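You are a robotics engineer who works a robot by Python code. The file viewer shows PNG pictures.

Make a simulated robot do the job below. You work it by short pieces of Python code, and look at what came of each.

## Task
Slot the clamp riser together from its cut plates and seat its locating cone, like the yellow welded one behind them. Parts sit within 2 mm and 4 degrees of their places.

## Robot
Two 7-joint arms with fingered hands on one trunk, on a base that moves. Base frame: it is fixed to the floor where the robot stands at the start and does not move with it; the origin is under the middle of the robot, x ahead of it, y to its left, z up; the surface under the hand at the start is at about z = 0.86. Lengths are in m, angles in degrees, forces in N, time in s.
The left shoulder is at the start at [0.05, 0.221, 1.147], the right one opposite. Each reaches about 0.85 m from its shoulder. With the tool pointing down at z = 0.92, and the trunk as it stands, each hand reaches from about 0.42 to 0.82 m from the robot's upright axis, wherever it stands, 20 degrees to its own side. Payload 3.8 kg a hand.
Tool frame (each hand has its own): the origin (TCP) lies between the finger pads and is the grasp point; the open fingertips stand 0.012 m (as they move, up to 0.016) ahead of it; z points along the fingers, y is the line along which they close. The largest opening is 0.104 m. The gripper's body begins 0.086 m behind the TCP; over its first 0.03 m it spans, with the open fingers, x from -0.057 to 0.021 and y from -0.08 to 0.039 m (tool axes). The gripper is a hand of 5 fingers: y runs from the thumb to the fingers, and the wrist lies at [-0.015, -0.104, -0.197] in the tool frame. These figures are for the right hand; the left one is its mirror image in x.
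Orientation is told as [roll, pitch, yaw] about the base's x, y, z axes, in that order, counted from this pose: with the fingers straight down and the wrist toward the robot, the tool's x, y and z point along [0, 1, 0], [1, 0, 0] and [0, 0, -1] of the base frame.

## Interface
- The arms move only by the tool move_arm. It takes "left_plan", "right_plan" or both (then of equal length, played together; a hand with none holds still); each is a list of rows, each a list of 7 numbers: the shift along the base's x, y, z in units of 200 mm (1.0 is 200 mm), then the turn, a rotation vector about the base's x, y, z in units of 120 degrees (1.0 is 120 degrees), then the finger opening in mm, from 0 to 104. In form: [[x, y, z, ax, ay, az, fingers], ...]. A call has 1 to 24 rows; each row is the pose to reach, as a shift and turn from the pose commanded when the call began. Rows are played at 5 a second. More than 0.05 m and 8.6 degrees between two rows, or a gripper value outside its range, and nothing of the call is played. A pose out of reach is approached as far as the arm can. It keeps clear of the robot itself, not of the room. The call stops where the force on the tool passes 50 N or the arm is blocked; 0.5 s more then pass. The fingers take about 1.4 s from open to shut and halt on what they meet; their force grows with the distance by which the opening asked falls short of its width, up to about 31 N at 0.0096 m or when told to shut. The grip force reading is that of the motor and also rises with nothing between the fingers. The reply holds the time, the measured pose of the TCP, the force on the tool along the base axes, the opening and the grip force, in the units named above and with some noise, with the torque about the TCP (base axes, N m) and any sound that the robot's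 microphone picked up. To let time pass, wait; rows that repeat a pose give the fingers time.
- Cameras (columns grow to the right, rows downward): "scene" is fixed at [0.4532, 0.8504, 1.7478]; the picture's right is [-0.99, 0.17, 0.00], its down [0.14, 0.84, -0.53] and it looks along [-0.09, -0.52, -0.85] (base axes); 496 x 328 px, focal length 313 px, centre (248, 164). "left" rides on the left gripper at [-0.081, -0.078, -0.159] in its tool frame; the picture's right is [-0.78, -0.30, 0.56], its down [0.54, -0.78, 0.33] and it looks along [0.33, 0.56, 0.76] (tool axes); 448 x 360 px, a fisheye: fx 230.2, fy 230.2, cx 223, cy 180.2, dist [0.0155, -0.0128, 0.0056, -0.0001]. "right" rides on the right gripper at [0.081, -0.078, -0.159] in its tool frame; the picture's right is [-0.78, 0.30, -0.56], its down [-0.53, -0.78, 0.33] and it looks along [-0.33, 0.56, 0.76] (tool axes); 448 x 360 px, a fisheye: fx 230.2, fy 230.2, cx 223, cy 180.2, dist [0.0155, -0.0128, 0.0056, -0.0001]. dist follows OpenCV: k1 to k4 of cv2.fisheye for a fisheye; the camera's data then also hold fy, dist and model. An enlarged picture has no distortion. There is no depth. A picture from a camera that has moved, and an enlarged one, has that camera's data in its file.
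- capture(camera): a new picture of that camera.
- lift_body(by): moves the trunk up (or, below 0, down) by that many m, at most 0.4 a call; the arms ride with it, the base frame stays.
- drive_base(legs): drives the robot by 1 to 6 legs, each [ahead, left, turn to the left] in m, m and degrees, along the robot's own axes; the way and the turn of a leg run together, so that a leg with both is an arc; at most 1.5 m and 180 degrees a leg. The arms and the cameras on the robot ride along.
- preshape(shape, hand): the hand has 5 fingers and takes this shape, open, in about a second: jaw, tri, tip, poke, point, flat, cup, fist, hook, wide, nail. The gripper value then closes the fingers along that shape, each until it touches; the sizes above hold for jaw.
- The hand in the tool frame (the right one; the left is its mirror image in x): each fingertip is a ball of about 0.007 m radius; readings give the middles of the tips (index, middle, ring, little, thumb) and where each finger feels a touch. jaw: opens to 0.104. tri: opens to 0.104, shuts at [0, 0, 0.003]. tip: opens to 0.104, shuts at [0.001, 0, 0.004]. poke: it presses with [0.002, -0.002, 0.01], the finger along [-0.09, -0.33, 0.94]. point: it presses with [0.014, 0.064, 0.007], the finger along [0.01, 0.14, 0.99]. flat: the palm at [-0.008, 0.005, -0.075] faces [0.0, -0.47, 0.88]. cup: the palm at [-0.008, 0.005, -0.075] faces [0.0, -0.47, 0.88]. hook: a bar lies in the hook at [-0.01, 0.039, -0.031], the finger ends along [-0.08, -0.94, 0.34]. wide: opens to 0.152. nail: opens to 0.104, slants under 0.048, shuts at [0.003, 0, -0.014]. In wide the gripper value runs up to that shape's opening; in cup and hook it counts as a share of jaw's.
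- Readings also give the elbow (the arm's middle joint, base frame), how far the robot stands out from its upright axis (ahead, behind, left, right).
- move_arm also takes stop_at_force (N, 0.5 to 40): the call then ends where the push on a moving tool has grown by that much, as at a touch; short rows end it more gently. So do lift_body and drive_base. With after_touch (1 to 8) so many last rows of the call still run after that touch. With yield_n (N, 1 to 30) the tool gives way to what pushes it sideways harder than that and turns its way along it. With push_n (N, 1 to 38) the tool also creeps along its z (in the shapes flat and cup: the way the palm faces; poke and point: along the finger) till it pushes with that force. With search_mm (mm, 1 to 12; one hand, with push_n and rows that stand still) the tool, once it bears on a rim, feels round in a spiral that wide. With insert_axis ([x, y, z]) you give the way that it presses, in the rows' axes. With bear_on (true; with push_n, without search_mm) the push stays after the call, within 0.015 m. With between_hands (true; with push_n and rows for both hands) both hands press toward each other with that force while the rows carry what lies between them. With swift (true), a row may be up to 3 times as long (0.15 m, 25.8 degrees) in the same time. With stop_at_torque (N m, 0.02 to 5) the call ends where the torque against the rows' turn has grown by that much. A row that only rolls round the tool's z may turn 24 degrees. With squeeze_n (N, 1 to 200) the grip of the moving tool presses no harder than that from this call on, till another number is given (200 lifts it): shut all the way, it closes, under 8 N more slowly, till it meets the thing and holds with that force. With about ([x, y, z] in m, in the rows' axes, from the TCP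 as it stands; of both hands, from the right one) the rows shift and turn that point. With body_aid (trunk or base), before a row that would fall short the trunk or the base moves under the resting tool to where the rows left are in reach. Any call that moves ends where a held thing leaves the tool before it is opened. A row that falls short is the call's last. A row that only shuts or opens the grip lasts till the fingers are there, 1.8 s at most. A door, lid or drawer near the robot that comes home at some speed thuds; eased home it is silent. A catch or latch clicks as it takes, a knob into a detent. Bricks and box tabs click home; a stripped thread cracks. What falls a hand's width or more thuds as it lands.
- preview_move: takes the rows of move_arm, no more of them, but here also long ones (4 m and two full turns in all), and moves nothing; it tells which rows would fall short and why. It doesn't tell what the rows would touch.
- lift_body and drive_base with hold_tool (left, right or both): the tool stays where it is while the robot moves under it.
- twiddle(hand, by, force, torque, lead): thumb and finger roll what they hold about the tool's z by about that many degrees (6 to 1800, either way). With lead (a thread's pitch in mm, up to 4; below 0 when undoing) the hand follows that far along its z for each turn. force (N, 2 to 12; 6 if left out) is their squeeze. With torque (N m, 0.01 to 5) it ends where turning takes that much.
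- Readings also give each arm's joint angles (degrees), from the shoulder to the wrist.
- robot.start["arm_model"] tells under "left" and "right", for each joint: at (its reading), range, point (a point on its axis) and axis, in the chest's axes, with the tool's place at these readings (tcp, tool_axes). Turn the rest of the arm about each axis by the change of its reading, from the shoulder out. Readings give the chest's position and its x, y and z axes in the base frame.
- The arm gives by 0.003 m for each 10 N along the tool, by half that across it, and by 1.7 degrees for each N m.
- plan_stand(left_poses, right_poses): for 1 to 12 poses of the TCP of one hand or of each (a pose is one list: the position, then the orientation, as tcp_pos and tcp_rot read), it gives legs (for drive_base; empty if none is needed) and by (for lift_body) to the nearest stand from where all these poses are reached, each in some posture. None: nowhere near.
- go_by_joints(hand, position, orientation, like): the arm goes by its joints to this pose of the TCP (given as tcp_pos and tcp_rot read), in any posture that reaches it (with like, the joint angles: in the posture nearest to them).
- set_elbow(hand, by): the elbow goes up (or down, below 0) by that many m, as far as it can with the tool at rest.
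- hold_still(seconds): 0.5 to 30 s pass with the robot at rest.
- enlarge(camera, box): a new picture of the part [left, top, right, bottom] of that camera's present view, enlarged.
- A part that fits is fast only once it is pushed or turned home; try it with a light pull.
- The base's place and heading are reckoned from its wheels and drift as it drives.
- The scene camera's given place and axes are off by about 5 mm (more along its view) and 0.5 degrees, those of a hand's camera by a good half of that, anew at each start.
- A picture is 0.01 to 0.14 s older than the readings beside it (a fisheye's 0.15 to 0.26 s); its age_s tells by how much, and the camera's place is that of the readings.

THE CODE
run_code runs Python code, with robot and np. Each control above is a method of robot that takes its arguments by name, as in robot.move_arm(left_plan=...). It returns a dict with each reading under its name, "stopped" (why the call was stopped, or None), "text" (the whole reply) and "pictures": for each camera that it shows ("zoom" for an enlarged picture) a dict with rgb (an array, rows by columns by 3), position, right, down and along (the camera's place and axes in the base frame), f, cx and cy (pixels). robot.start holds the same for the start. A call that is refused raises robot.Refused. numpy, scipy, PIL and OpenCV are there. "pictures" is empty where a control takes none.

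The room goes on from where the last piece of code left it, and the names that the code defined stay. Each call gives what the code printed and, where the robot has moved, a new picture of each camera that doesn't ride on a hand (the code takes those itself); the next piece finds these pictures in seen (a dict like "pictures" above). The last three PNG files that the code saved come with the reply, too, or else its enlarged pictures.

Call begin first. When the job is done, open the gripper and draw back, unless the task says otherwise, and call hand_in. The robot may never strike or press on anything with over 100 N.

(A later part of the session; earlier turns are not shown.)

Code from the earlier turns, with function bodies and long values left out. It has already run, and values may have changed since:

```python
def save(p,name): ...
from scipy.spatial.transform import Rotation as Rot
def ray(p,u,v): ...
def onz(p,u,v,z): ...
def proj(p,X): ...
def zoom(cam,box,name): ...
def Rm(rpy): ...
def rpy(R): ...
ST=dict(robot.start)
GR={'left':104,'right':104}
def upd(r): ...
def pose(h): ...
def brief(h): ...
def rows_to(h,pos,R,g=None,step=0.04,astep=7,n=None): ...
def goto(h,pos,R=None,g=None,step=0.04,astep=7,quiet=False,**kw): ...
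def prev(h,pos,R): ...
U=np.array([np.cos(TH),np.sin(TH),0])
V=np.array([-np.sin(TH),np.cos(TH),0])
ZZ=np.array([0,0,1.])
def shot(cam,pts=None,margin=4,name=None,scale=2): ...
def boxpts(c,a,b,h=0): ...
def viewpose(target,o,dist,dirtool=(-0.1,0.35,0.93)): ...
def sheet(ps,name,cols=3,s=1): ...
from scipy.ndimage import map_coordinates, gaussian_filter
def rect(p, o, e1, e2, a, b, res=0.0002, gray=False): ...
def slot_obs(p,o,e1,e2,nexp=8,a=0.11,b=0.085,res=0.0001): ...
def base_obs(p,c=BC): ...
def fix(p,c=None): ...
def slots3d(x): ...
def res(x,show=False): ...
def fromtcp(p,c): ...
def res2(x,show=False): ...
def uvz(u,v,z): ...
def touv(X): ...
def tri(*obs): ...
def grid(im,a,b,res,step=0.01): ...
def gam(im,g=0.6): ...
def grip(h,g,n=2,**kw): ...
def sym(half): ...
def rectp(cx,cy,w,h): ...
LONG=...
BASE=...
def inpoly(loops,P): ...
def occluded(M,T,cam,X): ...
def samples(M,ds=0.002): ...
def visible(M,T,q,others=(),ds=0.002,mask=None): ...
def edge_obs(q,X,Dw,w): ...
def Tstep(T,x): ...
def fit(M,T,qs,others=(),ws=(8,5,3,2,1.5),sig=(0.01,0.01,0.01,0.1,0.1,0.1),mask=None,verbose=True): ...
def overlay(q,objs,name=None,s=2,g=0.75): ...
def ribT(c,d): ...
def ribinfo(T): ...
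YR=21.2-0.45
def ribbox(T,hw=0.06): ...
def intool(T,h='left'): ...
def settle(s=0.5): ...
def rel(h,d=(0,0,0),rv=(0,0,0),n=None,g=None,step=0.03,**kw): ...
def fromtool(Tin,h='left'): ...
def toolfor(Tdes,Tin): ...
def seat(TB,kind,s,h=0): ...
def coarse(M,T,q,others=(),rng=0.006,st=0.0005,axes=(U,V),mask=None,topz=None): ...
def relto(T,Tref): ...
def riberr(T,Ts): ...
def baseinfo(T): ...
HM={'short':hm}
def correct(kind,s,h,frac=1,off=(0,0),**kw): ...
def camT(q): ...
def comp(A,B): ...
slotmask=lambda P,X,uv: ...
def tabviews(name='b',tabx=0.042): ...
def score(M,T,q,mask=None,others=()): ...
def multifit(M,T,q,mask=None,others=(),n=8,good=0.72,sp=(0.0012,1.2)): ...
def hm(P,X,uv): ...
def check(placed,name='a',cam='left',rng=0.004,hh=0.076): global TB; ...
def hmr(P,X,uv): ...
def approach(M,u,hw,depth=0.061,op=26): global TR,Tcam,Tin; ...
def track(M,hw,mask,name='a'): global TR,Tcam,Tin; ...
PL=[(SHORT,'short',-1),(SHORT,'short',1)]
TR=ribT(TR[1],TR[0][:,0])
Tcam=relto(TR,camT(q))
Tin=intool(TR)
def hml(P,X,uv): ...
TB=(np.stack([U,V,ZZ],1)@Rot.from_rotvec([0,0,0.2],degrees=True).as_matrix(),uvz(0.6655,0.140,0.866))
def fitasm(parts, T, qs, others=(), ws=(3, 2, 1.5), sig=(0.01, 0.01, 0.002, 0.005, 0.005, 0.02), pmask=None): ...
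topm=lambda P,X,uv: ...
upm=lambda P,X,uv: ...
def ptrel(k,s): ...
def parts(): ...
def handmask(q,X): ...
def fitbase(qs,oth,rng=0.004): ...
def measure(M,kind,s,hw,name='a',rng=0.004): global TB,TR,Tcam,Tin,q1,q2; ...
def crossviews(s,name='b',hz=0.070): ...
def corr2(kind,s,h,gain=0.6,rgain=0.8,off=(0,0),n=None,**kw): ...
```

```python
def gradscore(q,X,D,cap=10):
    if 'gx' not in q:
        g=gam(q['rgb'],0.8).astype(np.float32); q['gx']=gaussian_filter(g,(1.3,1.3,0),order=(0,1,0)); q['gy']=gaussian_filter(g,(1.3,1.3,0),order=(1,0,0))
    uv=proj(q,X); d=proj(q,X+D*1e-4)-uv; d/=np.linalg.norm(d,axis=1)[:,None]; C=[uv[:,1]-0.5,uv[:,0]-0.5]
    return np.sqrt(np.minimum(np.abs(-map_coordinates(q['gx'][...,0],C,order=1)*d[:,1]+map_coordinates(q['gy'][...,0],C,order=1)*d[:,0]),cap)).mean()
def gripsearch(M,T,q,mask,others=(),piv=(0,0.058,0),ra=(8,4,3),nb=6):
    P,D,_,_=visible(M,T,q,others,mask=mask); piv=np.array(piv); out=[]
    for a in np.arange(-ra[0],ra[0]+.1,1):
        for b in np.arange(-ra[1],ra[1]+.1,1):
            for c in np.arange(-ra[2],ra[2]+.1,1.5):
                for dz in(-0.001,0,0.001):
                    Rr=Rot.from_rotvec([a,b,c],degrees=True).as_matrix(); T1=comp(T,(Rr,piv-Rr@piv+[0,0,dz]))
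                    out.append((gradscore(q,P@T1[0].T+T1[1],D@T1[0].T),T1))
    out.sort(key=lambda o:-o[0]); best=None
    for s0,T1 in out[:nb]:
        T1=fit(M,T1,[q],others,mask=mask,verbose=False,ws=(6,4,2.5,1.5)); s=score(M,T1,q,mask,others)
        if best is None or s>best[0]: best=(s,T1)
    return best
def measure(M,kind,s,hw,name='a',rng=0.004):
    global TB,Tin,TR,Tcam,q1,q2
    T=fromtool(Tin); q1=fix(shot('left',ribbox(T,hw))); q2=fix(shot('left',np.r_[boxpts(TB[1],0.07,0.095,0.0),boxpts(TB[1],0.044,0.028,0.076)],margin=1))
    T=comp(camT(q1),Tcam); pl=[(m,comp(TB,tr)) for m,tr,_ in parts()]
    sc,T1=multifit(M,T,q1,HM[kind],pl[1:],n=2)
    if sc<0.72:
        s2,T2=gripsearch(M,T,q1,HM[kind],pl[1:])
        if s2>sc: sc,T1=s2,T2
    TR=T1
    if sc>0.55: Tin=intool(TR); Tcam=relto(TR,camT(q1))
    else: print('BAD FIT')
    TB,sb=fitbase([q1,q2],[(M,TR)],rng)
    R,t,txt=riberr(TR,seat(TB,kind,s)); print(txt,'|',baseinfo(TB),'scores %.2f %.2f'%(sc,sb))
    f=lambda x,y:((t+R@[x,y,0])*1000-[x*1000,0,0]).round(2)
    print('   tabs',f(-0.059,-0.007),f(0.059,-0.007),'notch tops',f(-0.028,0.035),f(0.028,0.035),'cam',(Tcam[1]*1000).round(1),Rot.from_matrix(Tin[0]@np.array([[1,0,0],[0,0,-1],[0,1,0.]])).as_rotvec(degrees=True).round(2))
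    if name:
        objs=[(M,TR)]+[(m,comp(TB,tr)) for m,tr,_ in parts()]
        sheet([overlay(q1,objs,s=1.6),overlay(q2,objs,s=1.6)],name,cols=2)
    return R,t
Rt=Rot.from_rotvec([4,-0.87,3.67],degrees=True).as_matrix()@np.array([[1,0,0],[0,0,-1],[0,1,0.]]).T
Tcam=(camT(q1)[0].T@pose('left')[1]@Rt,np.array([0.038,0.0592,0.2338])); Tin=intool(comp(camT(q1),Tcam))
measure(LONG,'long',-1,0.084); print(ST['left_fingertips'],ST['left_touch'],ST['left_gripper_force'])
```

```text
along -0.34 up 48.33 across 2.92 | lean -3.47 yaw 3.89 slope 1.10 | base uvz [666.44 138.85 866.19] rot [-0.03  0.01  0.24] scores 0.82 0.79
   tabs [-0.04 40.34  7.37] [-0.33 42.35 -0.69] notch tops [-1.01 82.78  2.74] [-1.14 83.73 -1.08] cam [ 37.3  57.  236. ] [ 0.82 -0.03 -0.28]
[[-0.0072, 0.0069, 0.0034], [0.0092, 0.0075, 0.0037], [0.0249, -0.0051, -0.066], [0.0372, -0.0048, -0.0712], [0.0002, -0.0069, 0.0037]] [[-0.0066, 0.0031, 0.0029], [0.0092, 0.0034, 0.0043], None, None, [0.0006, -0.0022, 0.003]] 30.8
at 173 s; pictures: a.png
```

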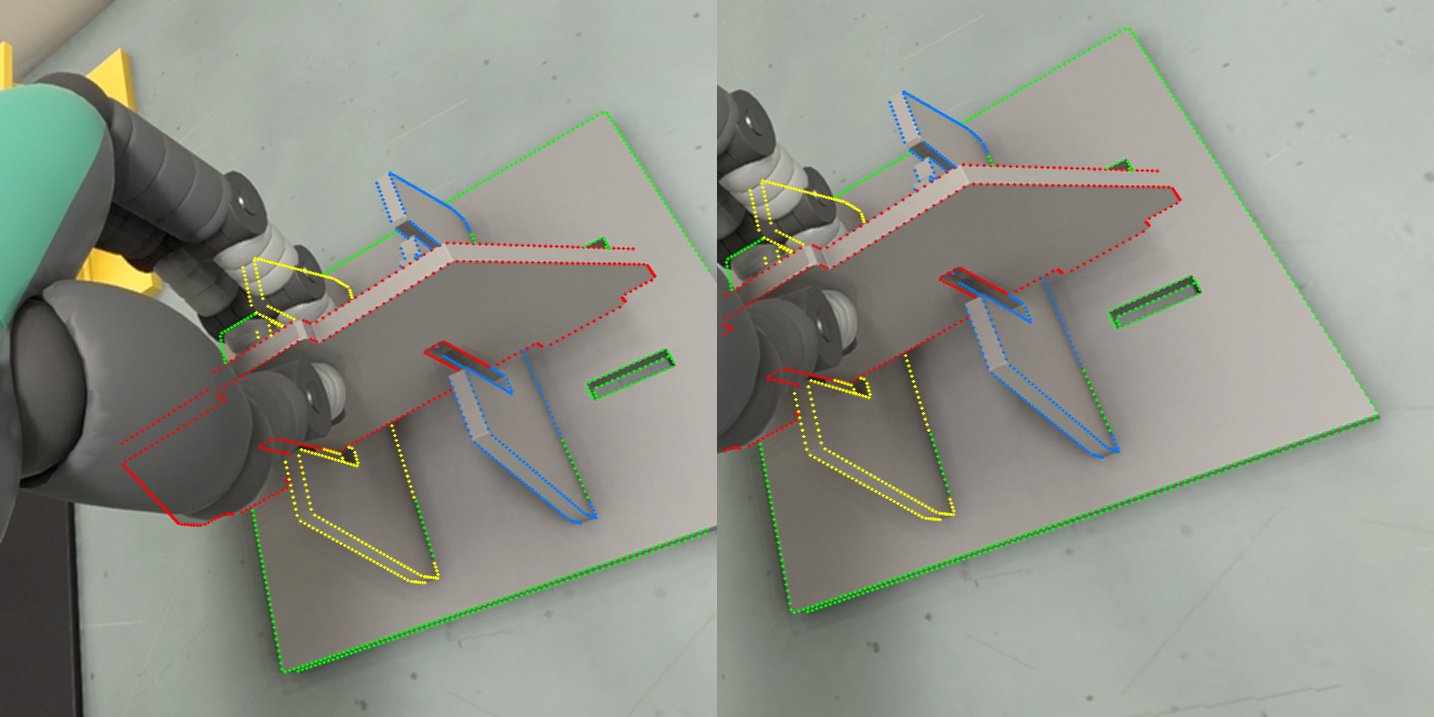

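```python
corr2('long',-1,0.047,gain=0.9,rgain=0.95,off=(-0.0003,0),n=3,stop_at_force=3); measure(LONG,'long',-1,0.084,name=None)
corr2('long',-1,0.038,gain=0.6,off=(-0.0003,0),stop_at_force=3); measure(LONG,'long',-1,0.084)
```

```text
moved [-2.63  0.02 -1.33] [-2.17  2.68 -3.69] stopped None F [-0.27  0.13 -3.63]
along -0.83 up 46.19 across -0.36 | lean 0.61 yaw 2.33 slope -0.06 | base uvz [665.51 139.56 866.63] rot [0.03 0.08 0.1 ] scores 0.81 0.73
   tabs [-0.79 39.24  1.97] [-0.89 39.14 -2.83] notch tops [-0.76 81.22  1.15] [-0.81 81.17 -1.12] cam [ 37.4  58.  235.1] [ 1.79  0.29 -2.23]
  moved [ 0.21  0.32 -8.19] [ 0.22 -0.44 -1.87] stopped None F [ 0.06 -0.06 -3.49]
along -0.03 up 38.25 across -1.02 | lean 0.56 yaw 0.47 slope -0.22 | base uvz [665.83 139.37 866.12] rot [-0.27  0.11  0.29] scores 0.79 0.78
   tabs [-0.06 31.48 -0.61] [-0.06 31.03 -1.57] notch tops [ 0.1  73.36 -0.46] [ 0.1  73.14 -0.91] cam [ 37.6  57.9 234.7] [ 1.86 -0.47 -2.46]
at 176 s; pictures: scene, a.png
```

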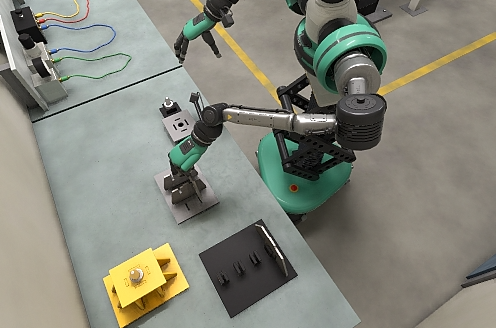

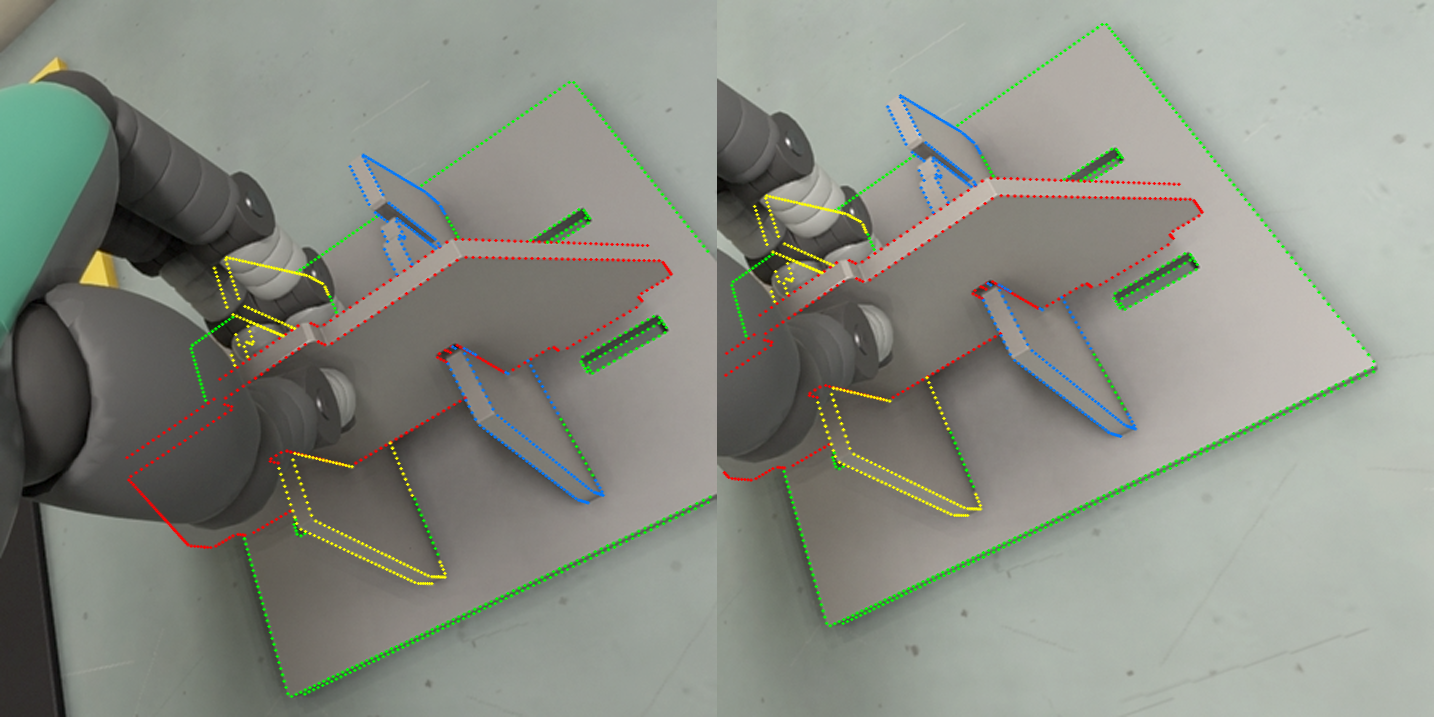

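```python
st=corr2('long',-1,0.028,gain=0.6,rgain=0.7,off=(-0.0003,0),stop_at_force=4); measure(LONG,'long',-1,0.084)
```

```text
moved [  0.6   -0.18 -10.26] [ 0.29 -0.31 -0.32] stopped None F [-0.4   0.29 -3.55]
along -0.45 up 30.73 across -0.80 | lean 0.15 yaw -1.30 slope -0.05 | base uvz [665.38 138.83 866.39] rot [ 0.06 -0.13  0.16] scores 0.71 0.62
   tabs [-0.44 23.78 -2.15] [-0.48 23.68  0.52] notch tops [-0.42 65.76 -1.34] [-0.43 65.71 -0.07] cam [ 37.1  57.8 231.5] [ 1.82  0.03 -0.87]
at 178 s; pictures: scene, a.png
```

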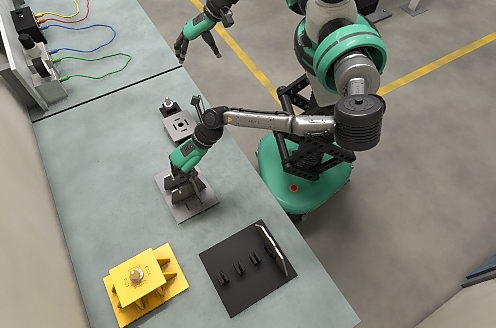

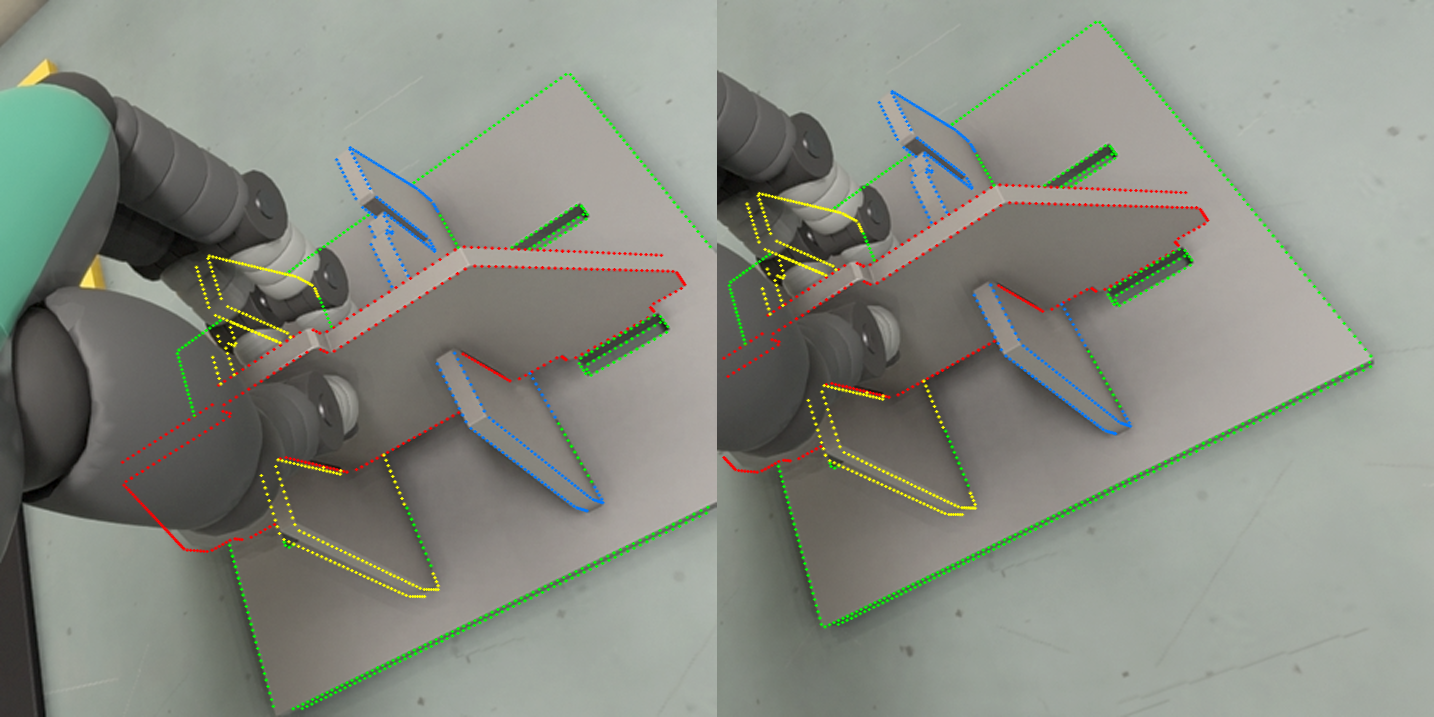

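```python
r=rel('left',-0.017*ZZ+0.0002*U,n=6,stop_at_force=4); print(r['stopped']); settle(); print(touv(ST['left_mean force']))
Tcam=(Tcam[0],np.array([0.0376,0.0579,0.2347]))
def hml(P,X,uv): return (P[:,0]<0.005)|((P[:,1]<0.001)&(P[:,0]<0.073))
HM['long']=hml
measure(LONG,'long',-1,0.084); tabviews(tabx=0.059)
```

```text
None
[ 0.9928 -0.2886 -3.48  ]
along 0.00 up 11.76 across -0.43 | lean 0.25 yaw 0.44 slope 0.35 | base uvz [666.91 139.64 864.93] rot [-0.39 -0.28 -0.17] scores 0.90 0.59
   tabs [ 0.05  4.4  -0.01] [ 0.04  5.13 -0.91] notch tops [-0.21 46.59 -0.06] [-0.22 46.94 -0.49] cam [ 37.4  58.5 235.4] [ 1.77 -0.   -2.37]
at 180 s; pictures: scene, a.png, b.png
```

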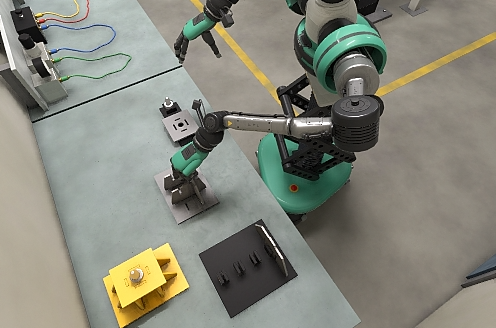

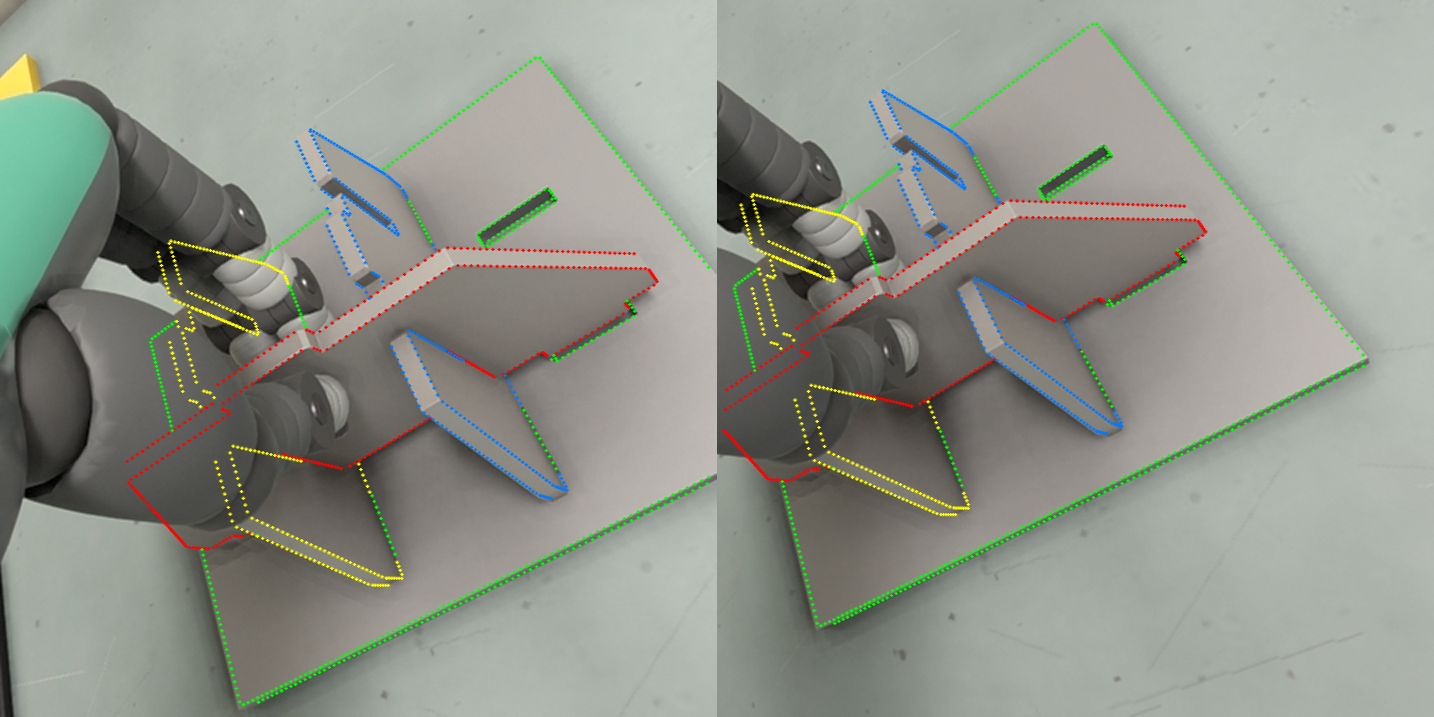

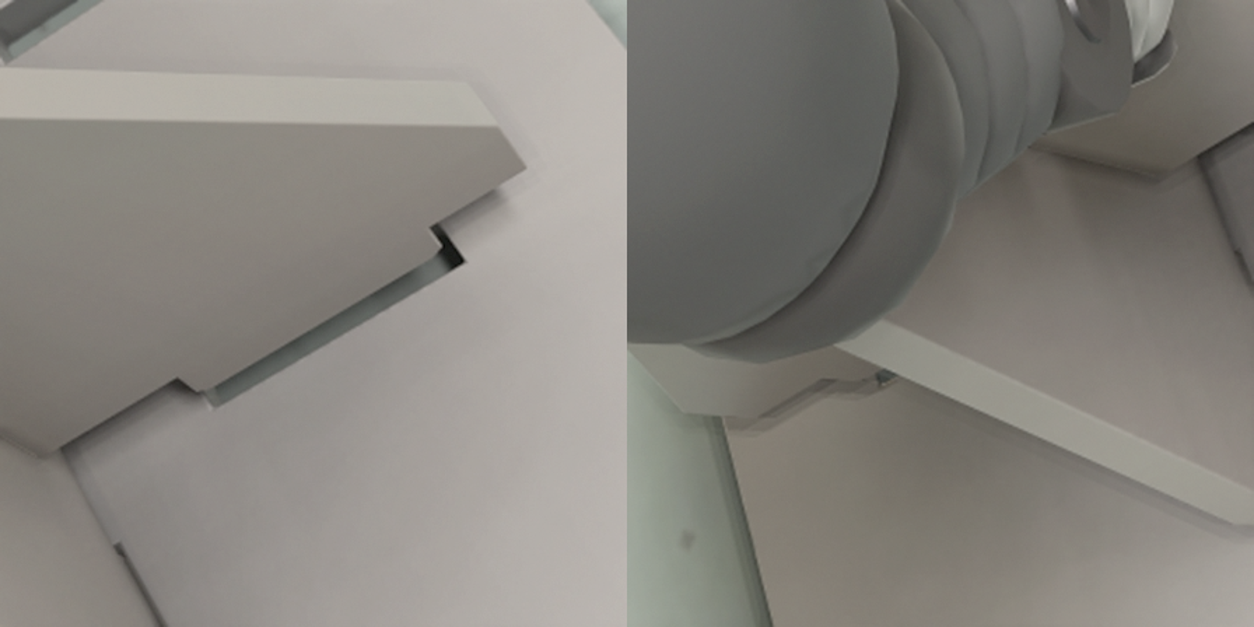

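```python
r=rel('left',-0.008*ZZ,n=5,stop_at_force=5); print(r['stopped']); settle(); print(touv(ST['left_mean force']))
measure(LONG,'long',-1,0.084); tabviews(tabx=0.059)
```

```text
None
[-0.1748  0.3789 -3.48  ]
along 0.12 up 3.93 across -0.04 | lean -0.02 yaw -0.29 slope 0.01 | base uvz [666.27 138.82 865.24] rot [ 0.45 -0.21  0.12] scores 0.77 0.65
   tabs [ 0.12 -3.08 -0.33] [ 0.12 -3.06  0.26] notch tops [ 0.11 38.92 -0.19] [ 0.11 38.93  0.09] cam [ 38.2  58.3 234.8] [ 1.57  0.49 -1.63]
at 182 s; pictures: scene, a.png, b.png
```

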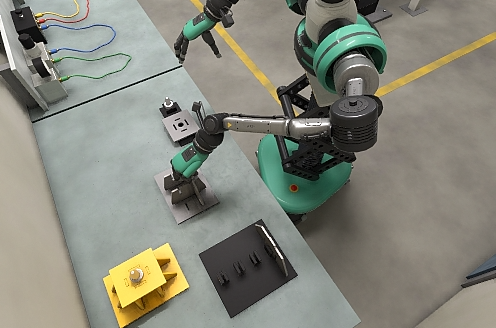

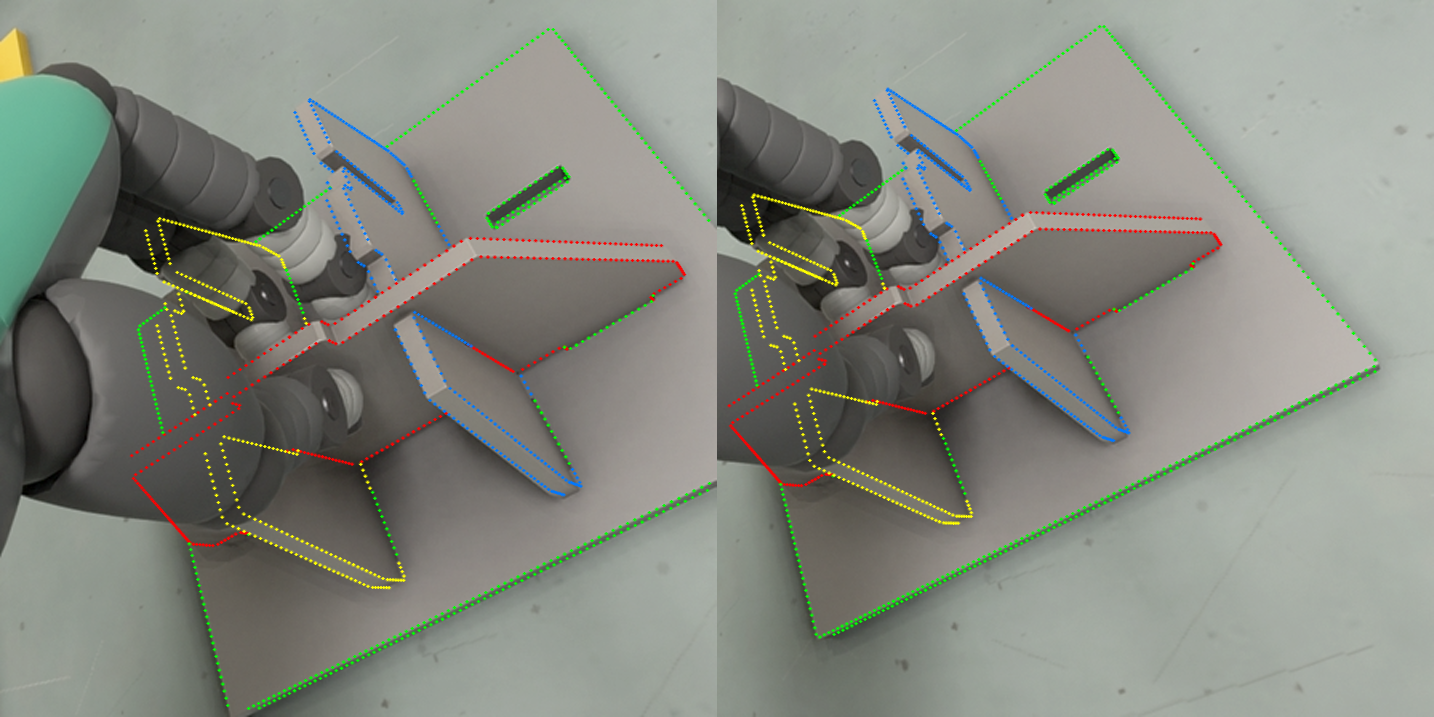

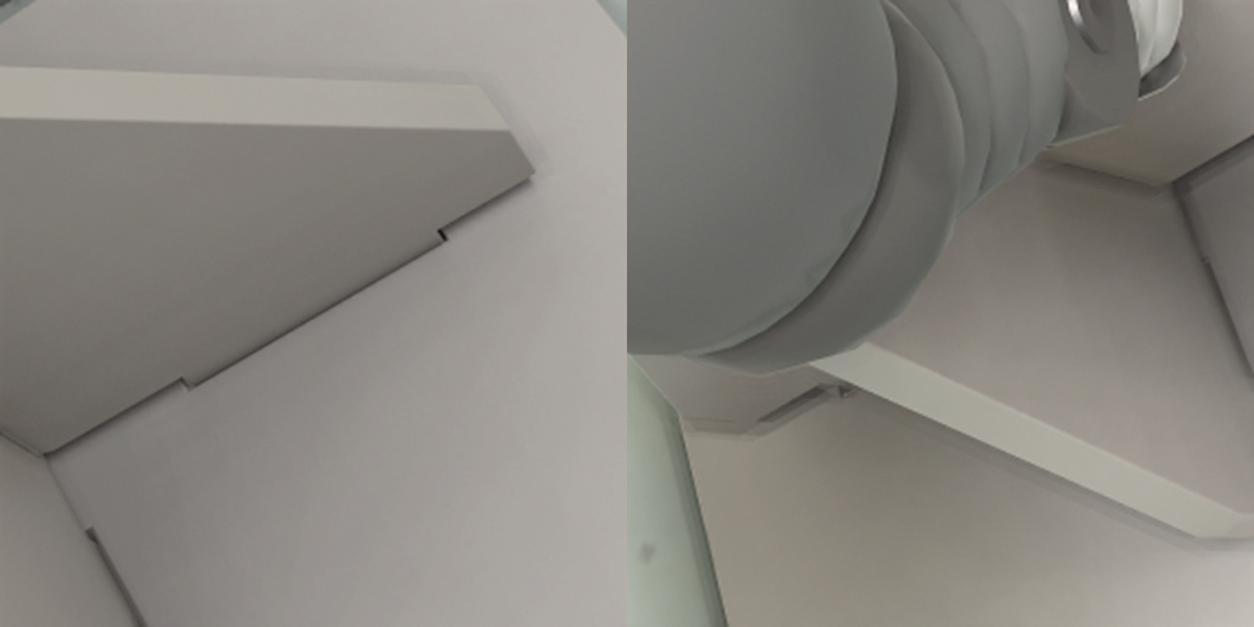

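```python
r=rel('left',-0.007*ZZ,n=6,stop_at_force=9); print(r['stopped']); settle(); print(touv(ST['left_mean force']))
measure(LONG,'long',-1,0.084,name=None); tabviews(tabx=0.059)
```

```text
None
[0.7035 2.5051 3.7   ]
along 0.25 up -0.69 across 0.68 | lean 0.16 yaw -0.27 slope 0.09 | base uvz [666.25 138.48 867.  ] rot [-0.2  -0.08  0.07] scores 0.79 0.61
   tabs [ 0.26 -7.79  0.38] [ 0.26 -7.6   0.93] notch tops [ 0.19 34.26  0.65] [ 0.19 34.35  0.91] cam [ 37.7  58.4 235.3] [ 1.98  0.03 -1.8 ]
at 184 s; pictures: scene, b.png
```

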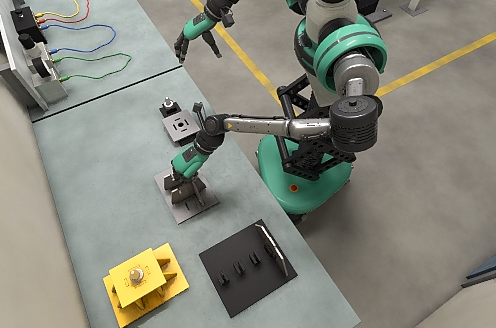

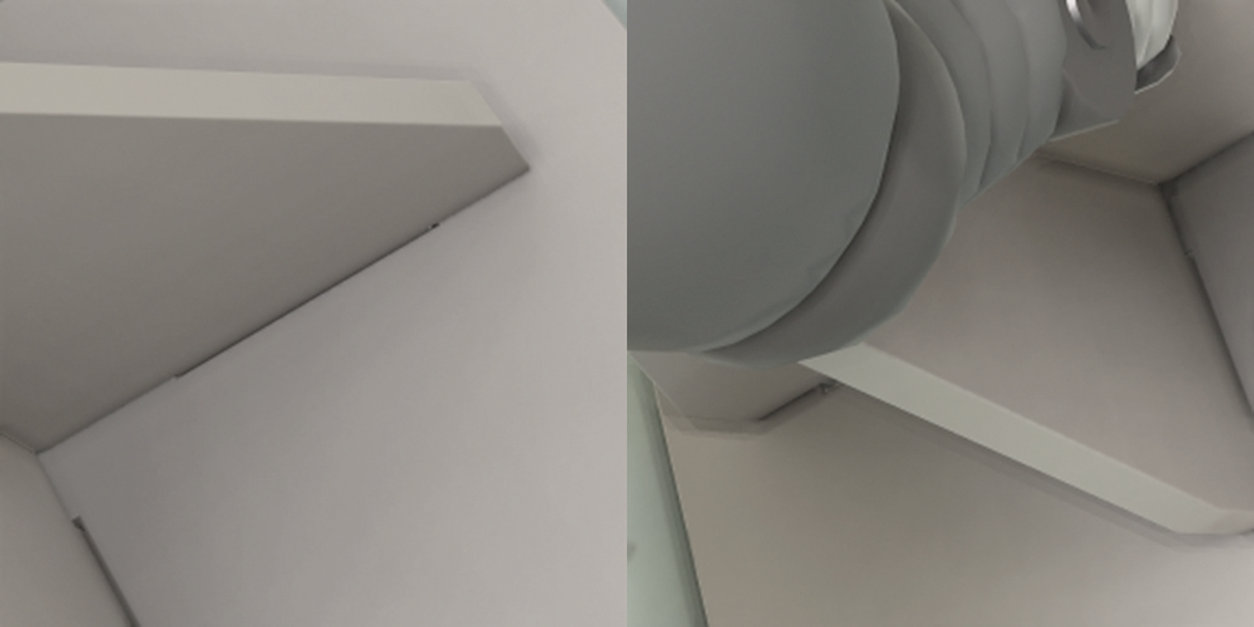

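```python
rel('left',0.001*ZZ,n=1)
GR['left']=20; upd(robot.move_arm(left_plan=[[0,0,0,0,0,0,g] for g in (4,8,14,20)])); brief('left')
rel('left',0.05*ZZ,n=5,stop_at_force=4); rel('left',0.06*V+0.03*ZZ); settle(); brief('left')
PL.append((LONG,'long',-1))
def check(name='a',cam='left',rng=0.004):
    global TB
    q=fix(shot(cam,np.r_[boxpts(TB[1],0.07,0.095,0.0),boxpts(TB[1],0.044,0.05,0.076)],margin=2))
    TB,sb=fitbase([q],[],rng); pl=[(m,comp(TB,tr)) for m,tr,_ in parts()]
    TB=fit(BASE,TB,[q],pl[1:],ws=(2,1.5),mask=topm,sig=(0.01,0.01,0.002,0.005,0.005,0.02),verbose=False)
    print(baseinfo(TB),'score %.2f %.2f'%(sb,score(BASE,TB,q,topm,pl[1:]))); objs=[]
    for i,(m,k,ss) in enumerate(PL):
        Ts=seat(TB,k,ss); oth=[o for j,o in enumerate(pl) if j!=i+1 and j>0]
        q1=fix(shot(cam,ribbox(Ts,0.06 if k=='short' else 0.084),margin=1))
        T=fit(m,Ts,[q1,q],oth,ws=(4,3,2,1.5),verbose=False,mask=upm,sig=(0.002,0.002,0.001,0.03,0.03,0.03)); print(k,ss,riberr(T,Ts)[2],'score %.2f'%score(m,T,q1,upm,oth)); objs.append((m,T))
    overlay(q,objs+[(BASE,TB)],name); return objs
check();
```

```text
left t 188.4 pos [0.5522, 0.3622, 0.9283] rot [0.1, -1.8, 19.1] F [-0.3, 0.4, -0.1] T [0.01, -0.02, -0.01] gap 0.0183 gf 0.0 stopped None
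left t 192.4 pos [0.5278, 0.4199, 1.0052] rot [0.1, -1.8, 19.1] F [-0.3, -0.1, 0.7] T [0.02, 0.01, 0.02] gap 0.0183 gf 0.0 stopped None
base uvz [665.77 139.74 865.49] rot [ 0.13 -0.26  0.22] score 0.71 0.90
short -1 along 0.50 up -0.21 across 0.09 | lean -0.06 yaw -0.30 slope 0.33 score 0.68
short 1 along 0.44 up -0.24 across -0.16 | lean -0.15 yaw -0.24 slope -0.41 score 0.77
long -1 along -0.02 up 0.51 across 0.02 | lean 0.34 yaw -0.32 slope 0.01 score 0.73
at 192 s; pictures: scene, a.png
```

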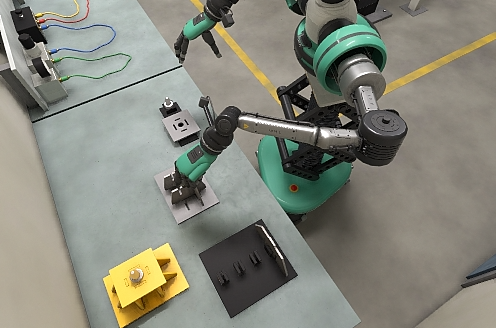

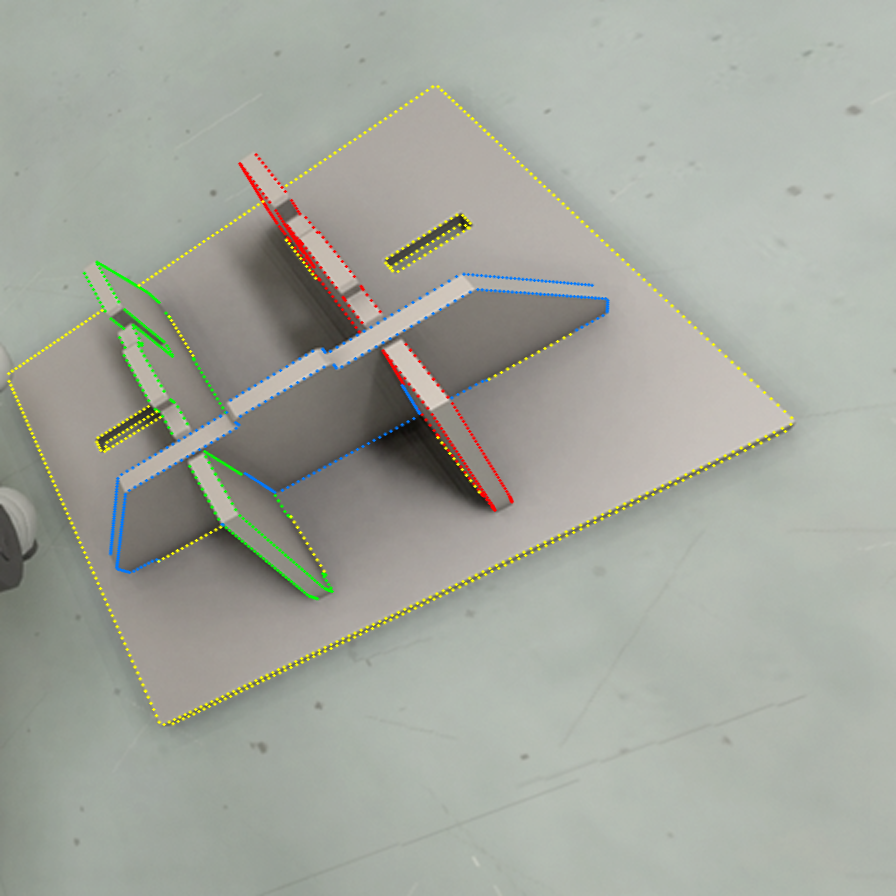

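```python
OFF={('short',-1):(0.0004,0.0001),('short',1):(0.0003,0.0)}
goto('left',uvz(0.60,0.28,1.03),[0,0,YR]); goto('left',uvz(0.545,0.44,1.02),[0,0,YR])
approach(LONG,0.545,0.084,depth=0.061,op=24); print(ST['left_joint angles'])
```

```text
left t 193.5 pos [0.4586, 0.4768, 1.0313] rot [-0.1, -0.6, 20.6] F [-0.3, 0.0, -0.1] T [-0.03, 0.01, 0.01] gap 0.0183 gf 0.1 stopped None
left t 195.1 pos [0.3487, 0.6056, 1.0185] rot [0.1, 0.2, 20.9] F [0.4, 0.0, -1.1] T [0.0, 0.03, 0.0] gap 0.0183 gf 0.1 stopped None
left t 195.9 pos [0.3483, 0.6073, 0.9742] rot [0.2, 0.3, 20.9] F [-1.0, 0.4, -0.1] T [-0.03, 0.0, 0.04] gap 0.023 gf 0.1 stopped None
uvz [544.91 441.34 870.69] yaw 89.46 slope -0.01 lean -0.01 0.8761087533725657
None
left t 199.4 pos [0.3493, 0.6077, 0.9309] rot [0.1, 0.3, 20.9] F [0.1, 0.0, 0.7] T [0.0, 0.04, -0.01] gap 0.023 gf 0.1 stopped None
uvz [545.34 440.68 870.91] yaw 89.63 slope 0.03 lean -0.06 0.8768319424000188 [0.0003 0.0002 0.06  ]
cam [ 36.7814  56.7597 234.8782]
[-17.2, 47.3, 58.0, 107.8, 56.5, -83.8, -1.2]
at 199 s; pictures: scene, a.png
```

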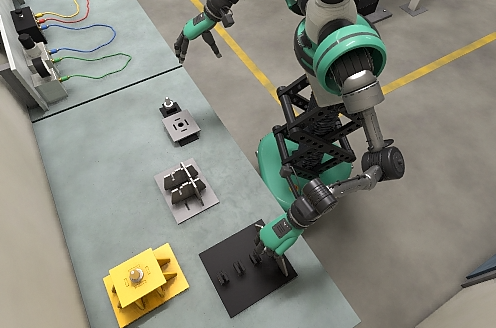

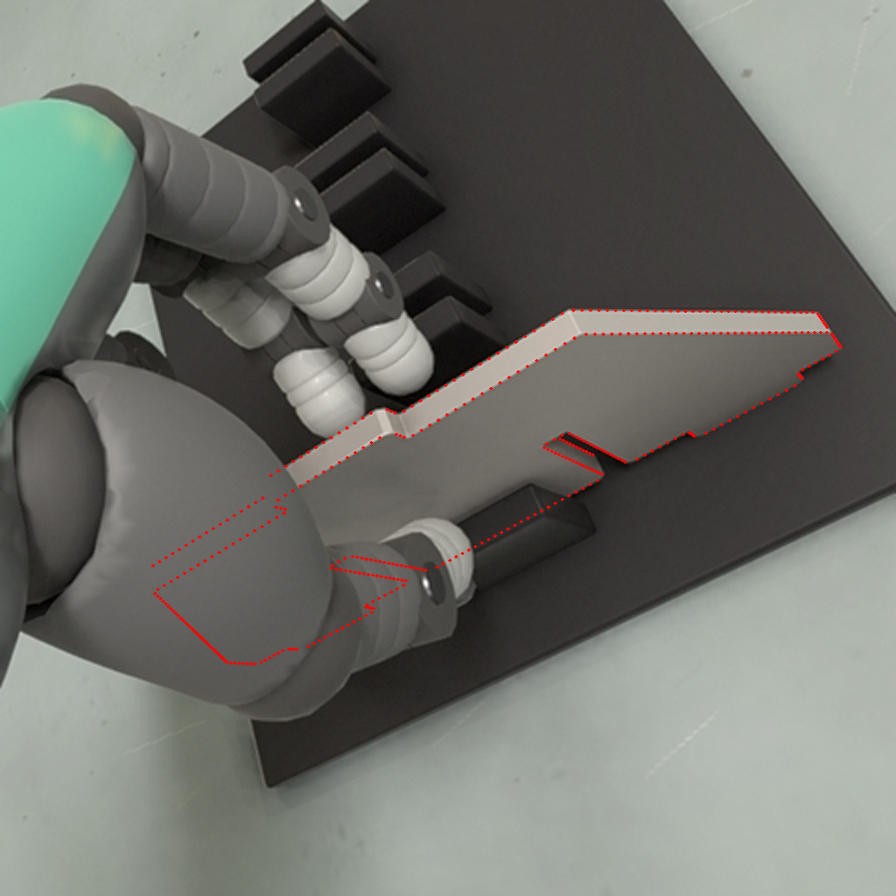

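```python
grip('left',12); grip('left',0,n=3,squeeze_n=20); settle(); brief('left'); print(ST['left_touch']); track(LONG,0.084,hmr,None)
rel('left',[0,0,0.03],n=6,stop_at_force=12); brief('left'); settle(); track(LONG,0.084,hmr,None)
if not ST['stopped']:
    rel('left',[0,0,0.08],n=5); settle(1); brief('left'); print(ST['left_mean force'])
track(LONG,0.084,hml)
```

```text
left t 202.2 pos [0.3491, 0.6081, 0.9305] rot [0.3, 0.3, 20.9] F [-0.1, 0.8, -0.4] T [0.01, 0.03, 0.09] gap 0.0 gf 20.0 stopped None
[[-0.0106, 0.0026, 0.0037], [0.0065, 0.0036, 0.0034], None, None, [-0.0005, -0.0029, 0.0028]]
uvz [545.31 440.14 870.94] yaw 88.82 slope 0.03 lean -1.06 score 0.84 tool [-0.9  0.3 59.6] cam [ 37.3  56.1 234.3] [ 0.75 -0.26  0.88]
left t 203.9 pos [0.3476, 0.6097, 0.9607] rot [0.2, 0.2, 20.9] F [0.0, -0.3, -3.0] T [-0.01, -0.02, -0.01] gap 0.0 gf 20.4 stopped None
uvz [544.48 438.77 898.98] yaw 86.20 slope -2.42 lean -1.43 score 0.88 tool [-4.3  0.2 61.7] cam [ 39.8  55.3 233.9] [ 1.3  -2.57  3.53]
left t 206.9 pos [0.3486, 0.6096, 1.0405] rot [0.2, 0.2, 20.9] F [0.0, -0.4, -3.2] T [0.01, 0.0, 0.01] gap 0.0 gf 19.5 stopped None
[-0.11, -0.31, -3.87]
uvz [544.48 440.23 980.8 ] yaw 86.67 slope -2.38 lean -1.24 score 0.86 tool [-2.3 -0.8 59.7] cam [ 40.1  54.9 233.6] [ 1.1  -2.55  3.06]
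at 207 s; pictures: scene, a.png
```

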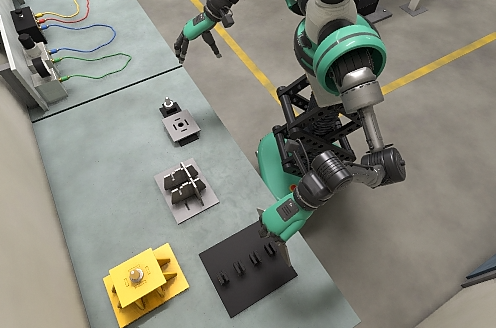

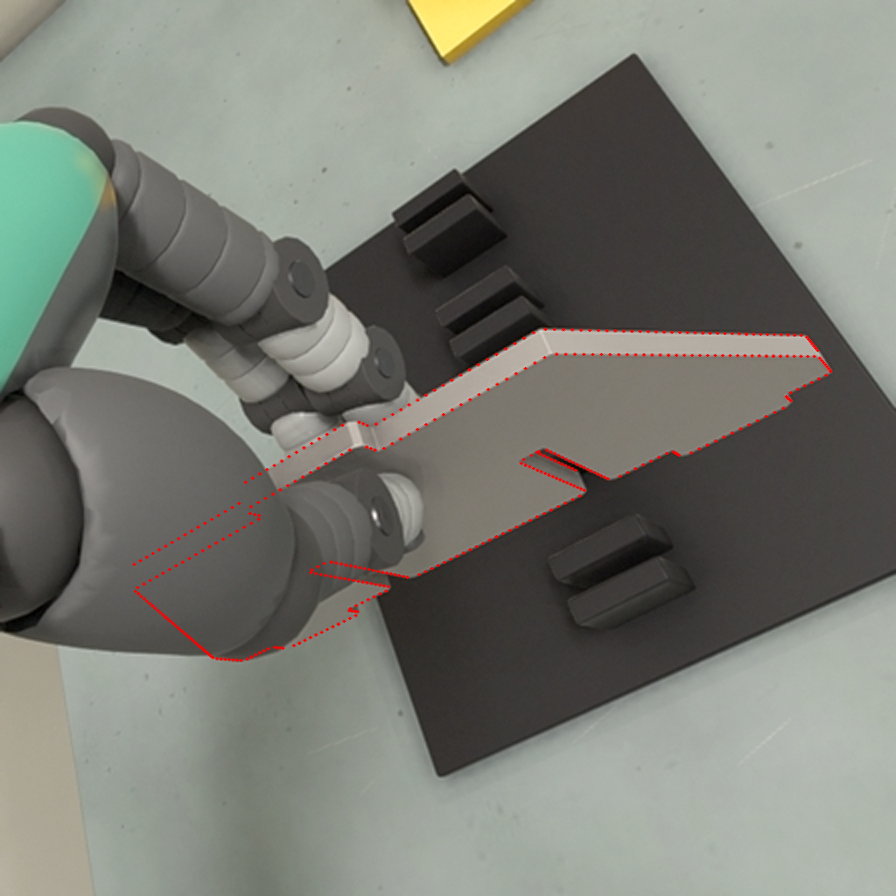

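```python
P,R=toolfor(seat(TB,'long',1,0.115),Tin); print(P,rpy(R),prev('left',P,R).split('\n')[0])
goto('left',P,R,step=0.02,astep=5); settle(1)
P,R=toolfor(seat(TB,'long',1,0.092),Tin); goto('left',P,R,step=0.01,stop_at_force=3); settle()
measure(LONG,'long',1,0.084,rng=0.005); print(ST['left_joint angles'])
```

```text
[0.5898 0.3779 1.0403] [ 2.6334 -1.4323 24.4507] every row is in reach
left t 210.9 pos [0.5895, 0.3781, 1.0414] rot [2.3, -1.1, 24.1] F [0.1, 0.3, -3.8] T [0.02, 0.0, -0.01] gap 0.0 gf 19.9 stopped None
left t 213.2 pos [0.5897, 0.3777, 1.0181] rot [2.7, -1.4, 24.6] F [0.5, -0.2, -3.0] T [0.02, -0.01, -0.01] gap 0.0 gf 20.0 stopped None
along -1.59 up 89.75 across -4.72 | lean 2.75 yaw -0.04 slope -3.05 | base uvz [666.05 138.   865.91] rot [ 0.02 -0.03  0.18] scores 0.73 0.69
   tabs [-1.88 85.9  -5.01] [-2.04 79.63 -5.09] notch tops [  0.31 126.15  -3.02] [  0.23 123.17  -3.05] cam [ 42.1  56.7 232.4] [ 4.13 -5.69  3.32]
[-33.6, 123.3, 37.4, 96.9, 77.5, -59.3, 63.2]
at 214 s; pictures: scene, a.png
```

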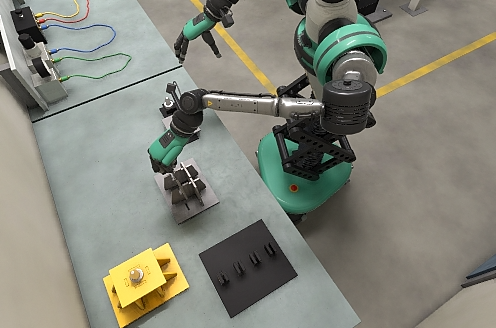

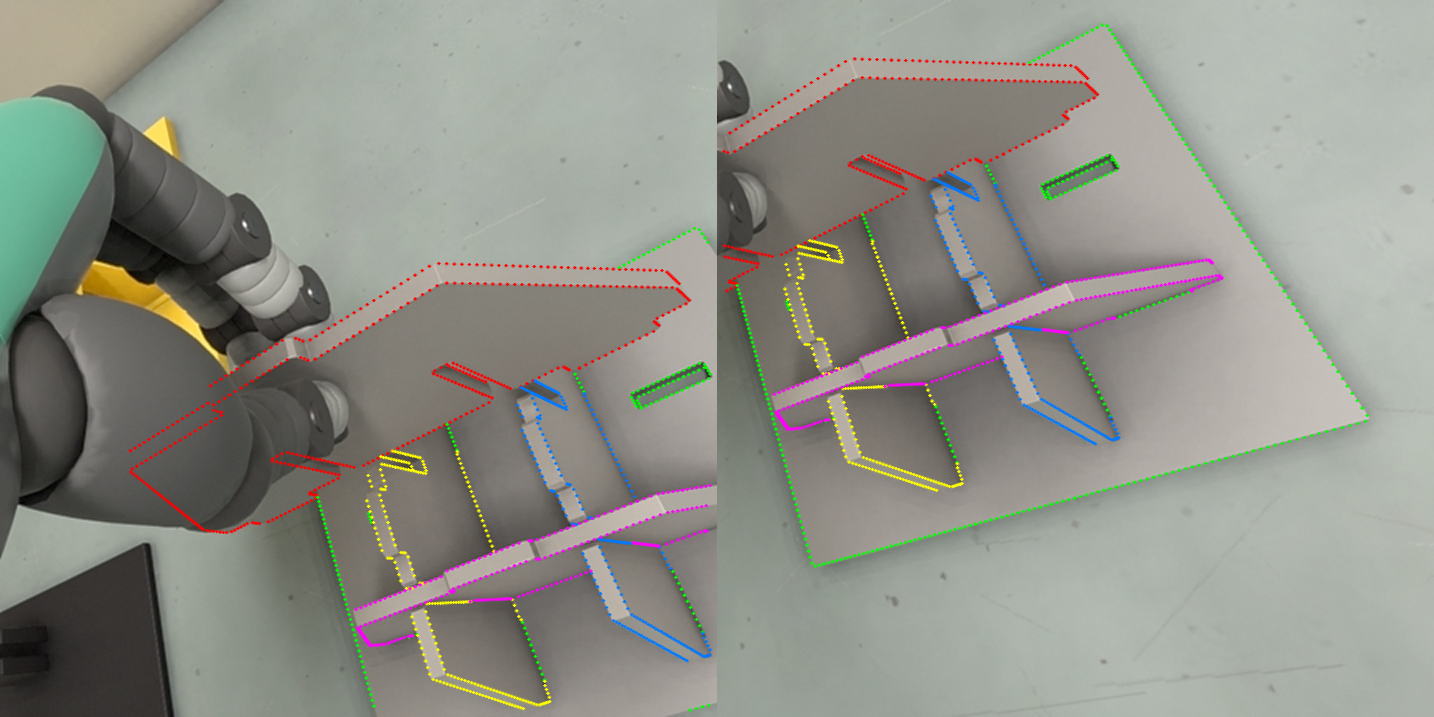

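```python
grip('left',0,n=3,squeeze_n=200); settle(1); brief('left'); print(ST['left_fingertips'],ST['left_touch'])
measure(LONG,'long',1,0.084,name=None)
corr2('long',1,0.084,gain=0.8,rgain=0.9,stop_at_force=3); measure(LONG,'long',1,0.084,name=None)
corr2('long',1,0.076,gain=0.6,rgain=0.8,stop_at_force=3); measure(LONG,'long',1,0.084)
```

```text
left t 215.4 pos [0.5897, 0.3775, 1.0183] rot [2.7, -1.4, 24.6] F [0.3, -0.6, -3.6] T [-0.03, 0.0, 0.01] gap 0.0 gf 30.9 stopped None
[[-0.0078, 0.0066, 0.0045], [0.0083, 0.008, 0.0044], [0.0264, -0.0047, -0.0646], [0.0368, -0.0049, -0.0701], [0.0012, -0.0062, 0.0036]] [[-0.0082, 0.0017, 0.0032], [0.0085, 0.0044, 0.0038], None, None, [0.0006, -0.0016, 0.003]]
along -2.45 up 90.08 across -5.49 | lean 3.63 yaw -3.29 slope -3.87 | base uvz [666.06 137.96 865.93] rot [ 0.03 -0.06  0.16] scores 0.68 0.70
   tabs [-2.68 87.2  -9.21] [-3.14 79.02 -2.69] notch tops [ -0.05 126.87  -4.76] [ -0.27 122.99  -1.66] cam [ 42.8  56.9 231.4] [ 4.93 -6.52  6.61]
  moved [ 4.39  1.98 -6.07] [ 4.43 -1.78  2.97] stopped None F [-0.09  0.01 -4.02]
along -0.19 up 84.35 across -1.09 | lean -0.01 yaw 0.40 slope -0.20 | base uvz [667.35 139.05 865.36] rot [-0.08  0.   -0.04] scores 0.74 0.66
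   tabs [-0.22 77.55 -0.68] [-0.22 77.15 -1.51] notch tops [ -0.07 119.45  -0.9 ] [ -0.08 119.26  -1.29] cam [ 43.1  56.8 231.5] [ 4.89 -6.63  6.09]
  moved [ 0.66  0.11 -8.35] [ 0.14  0.06 -0.32] stopped None F [ 0.18  0.02 -3.65]
along -0.75 up 76.04 across -0.68 | lean -0.02 yaw 0.57 slope -0.35 | base uvz [667.2  139.1  865.23] rot [-0.03 -0.1  -0.04] scores 0.75 0.66
   tabs [-0.79 69.41 -0.09] [-0.8  68.68 -1.27] notch tops [ -0.54 111.21  -0.41] [ -0.54 110.87  -0.97] cam [ 43.4  56.7 231.4] [ 4.8  -6.74  5.92]
at 219 s; pictures: scene, a.png
```

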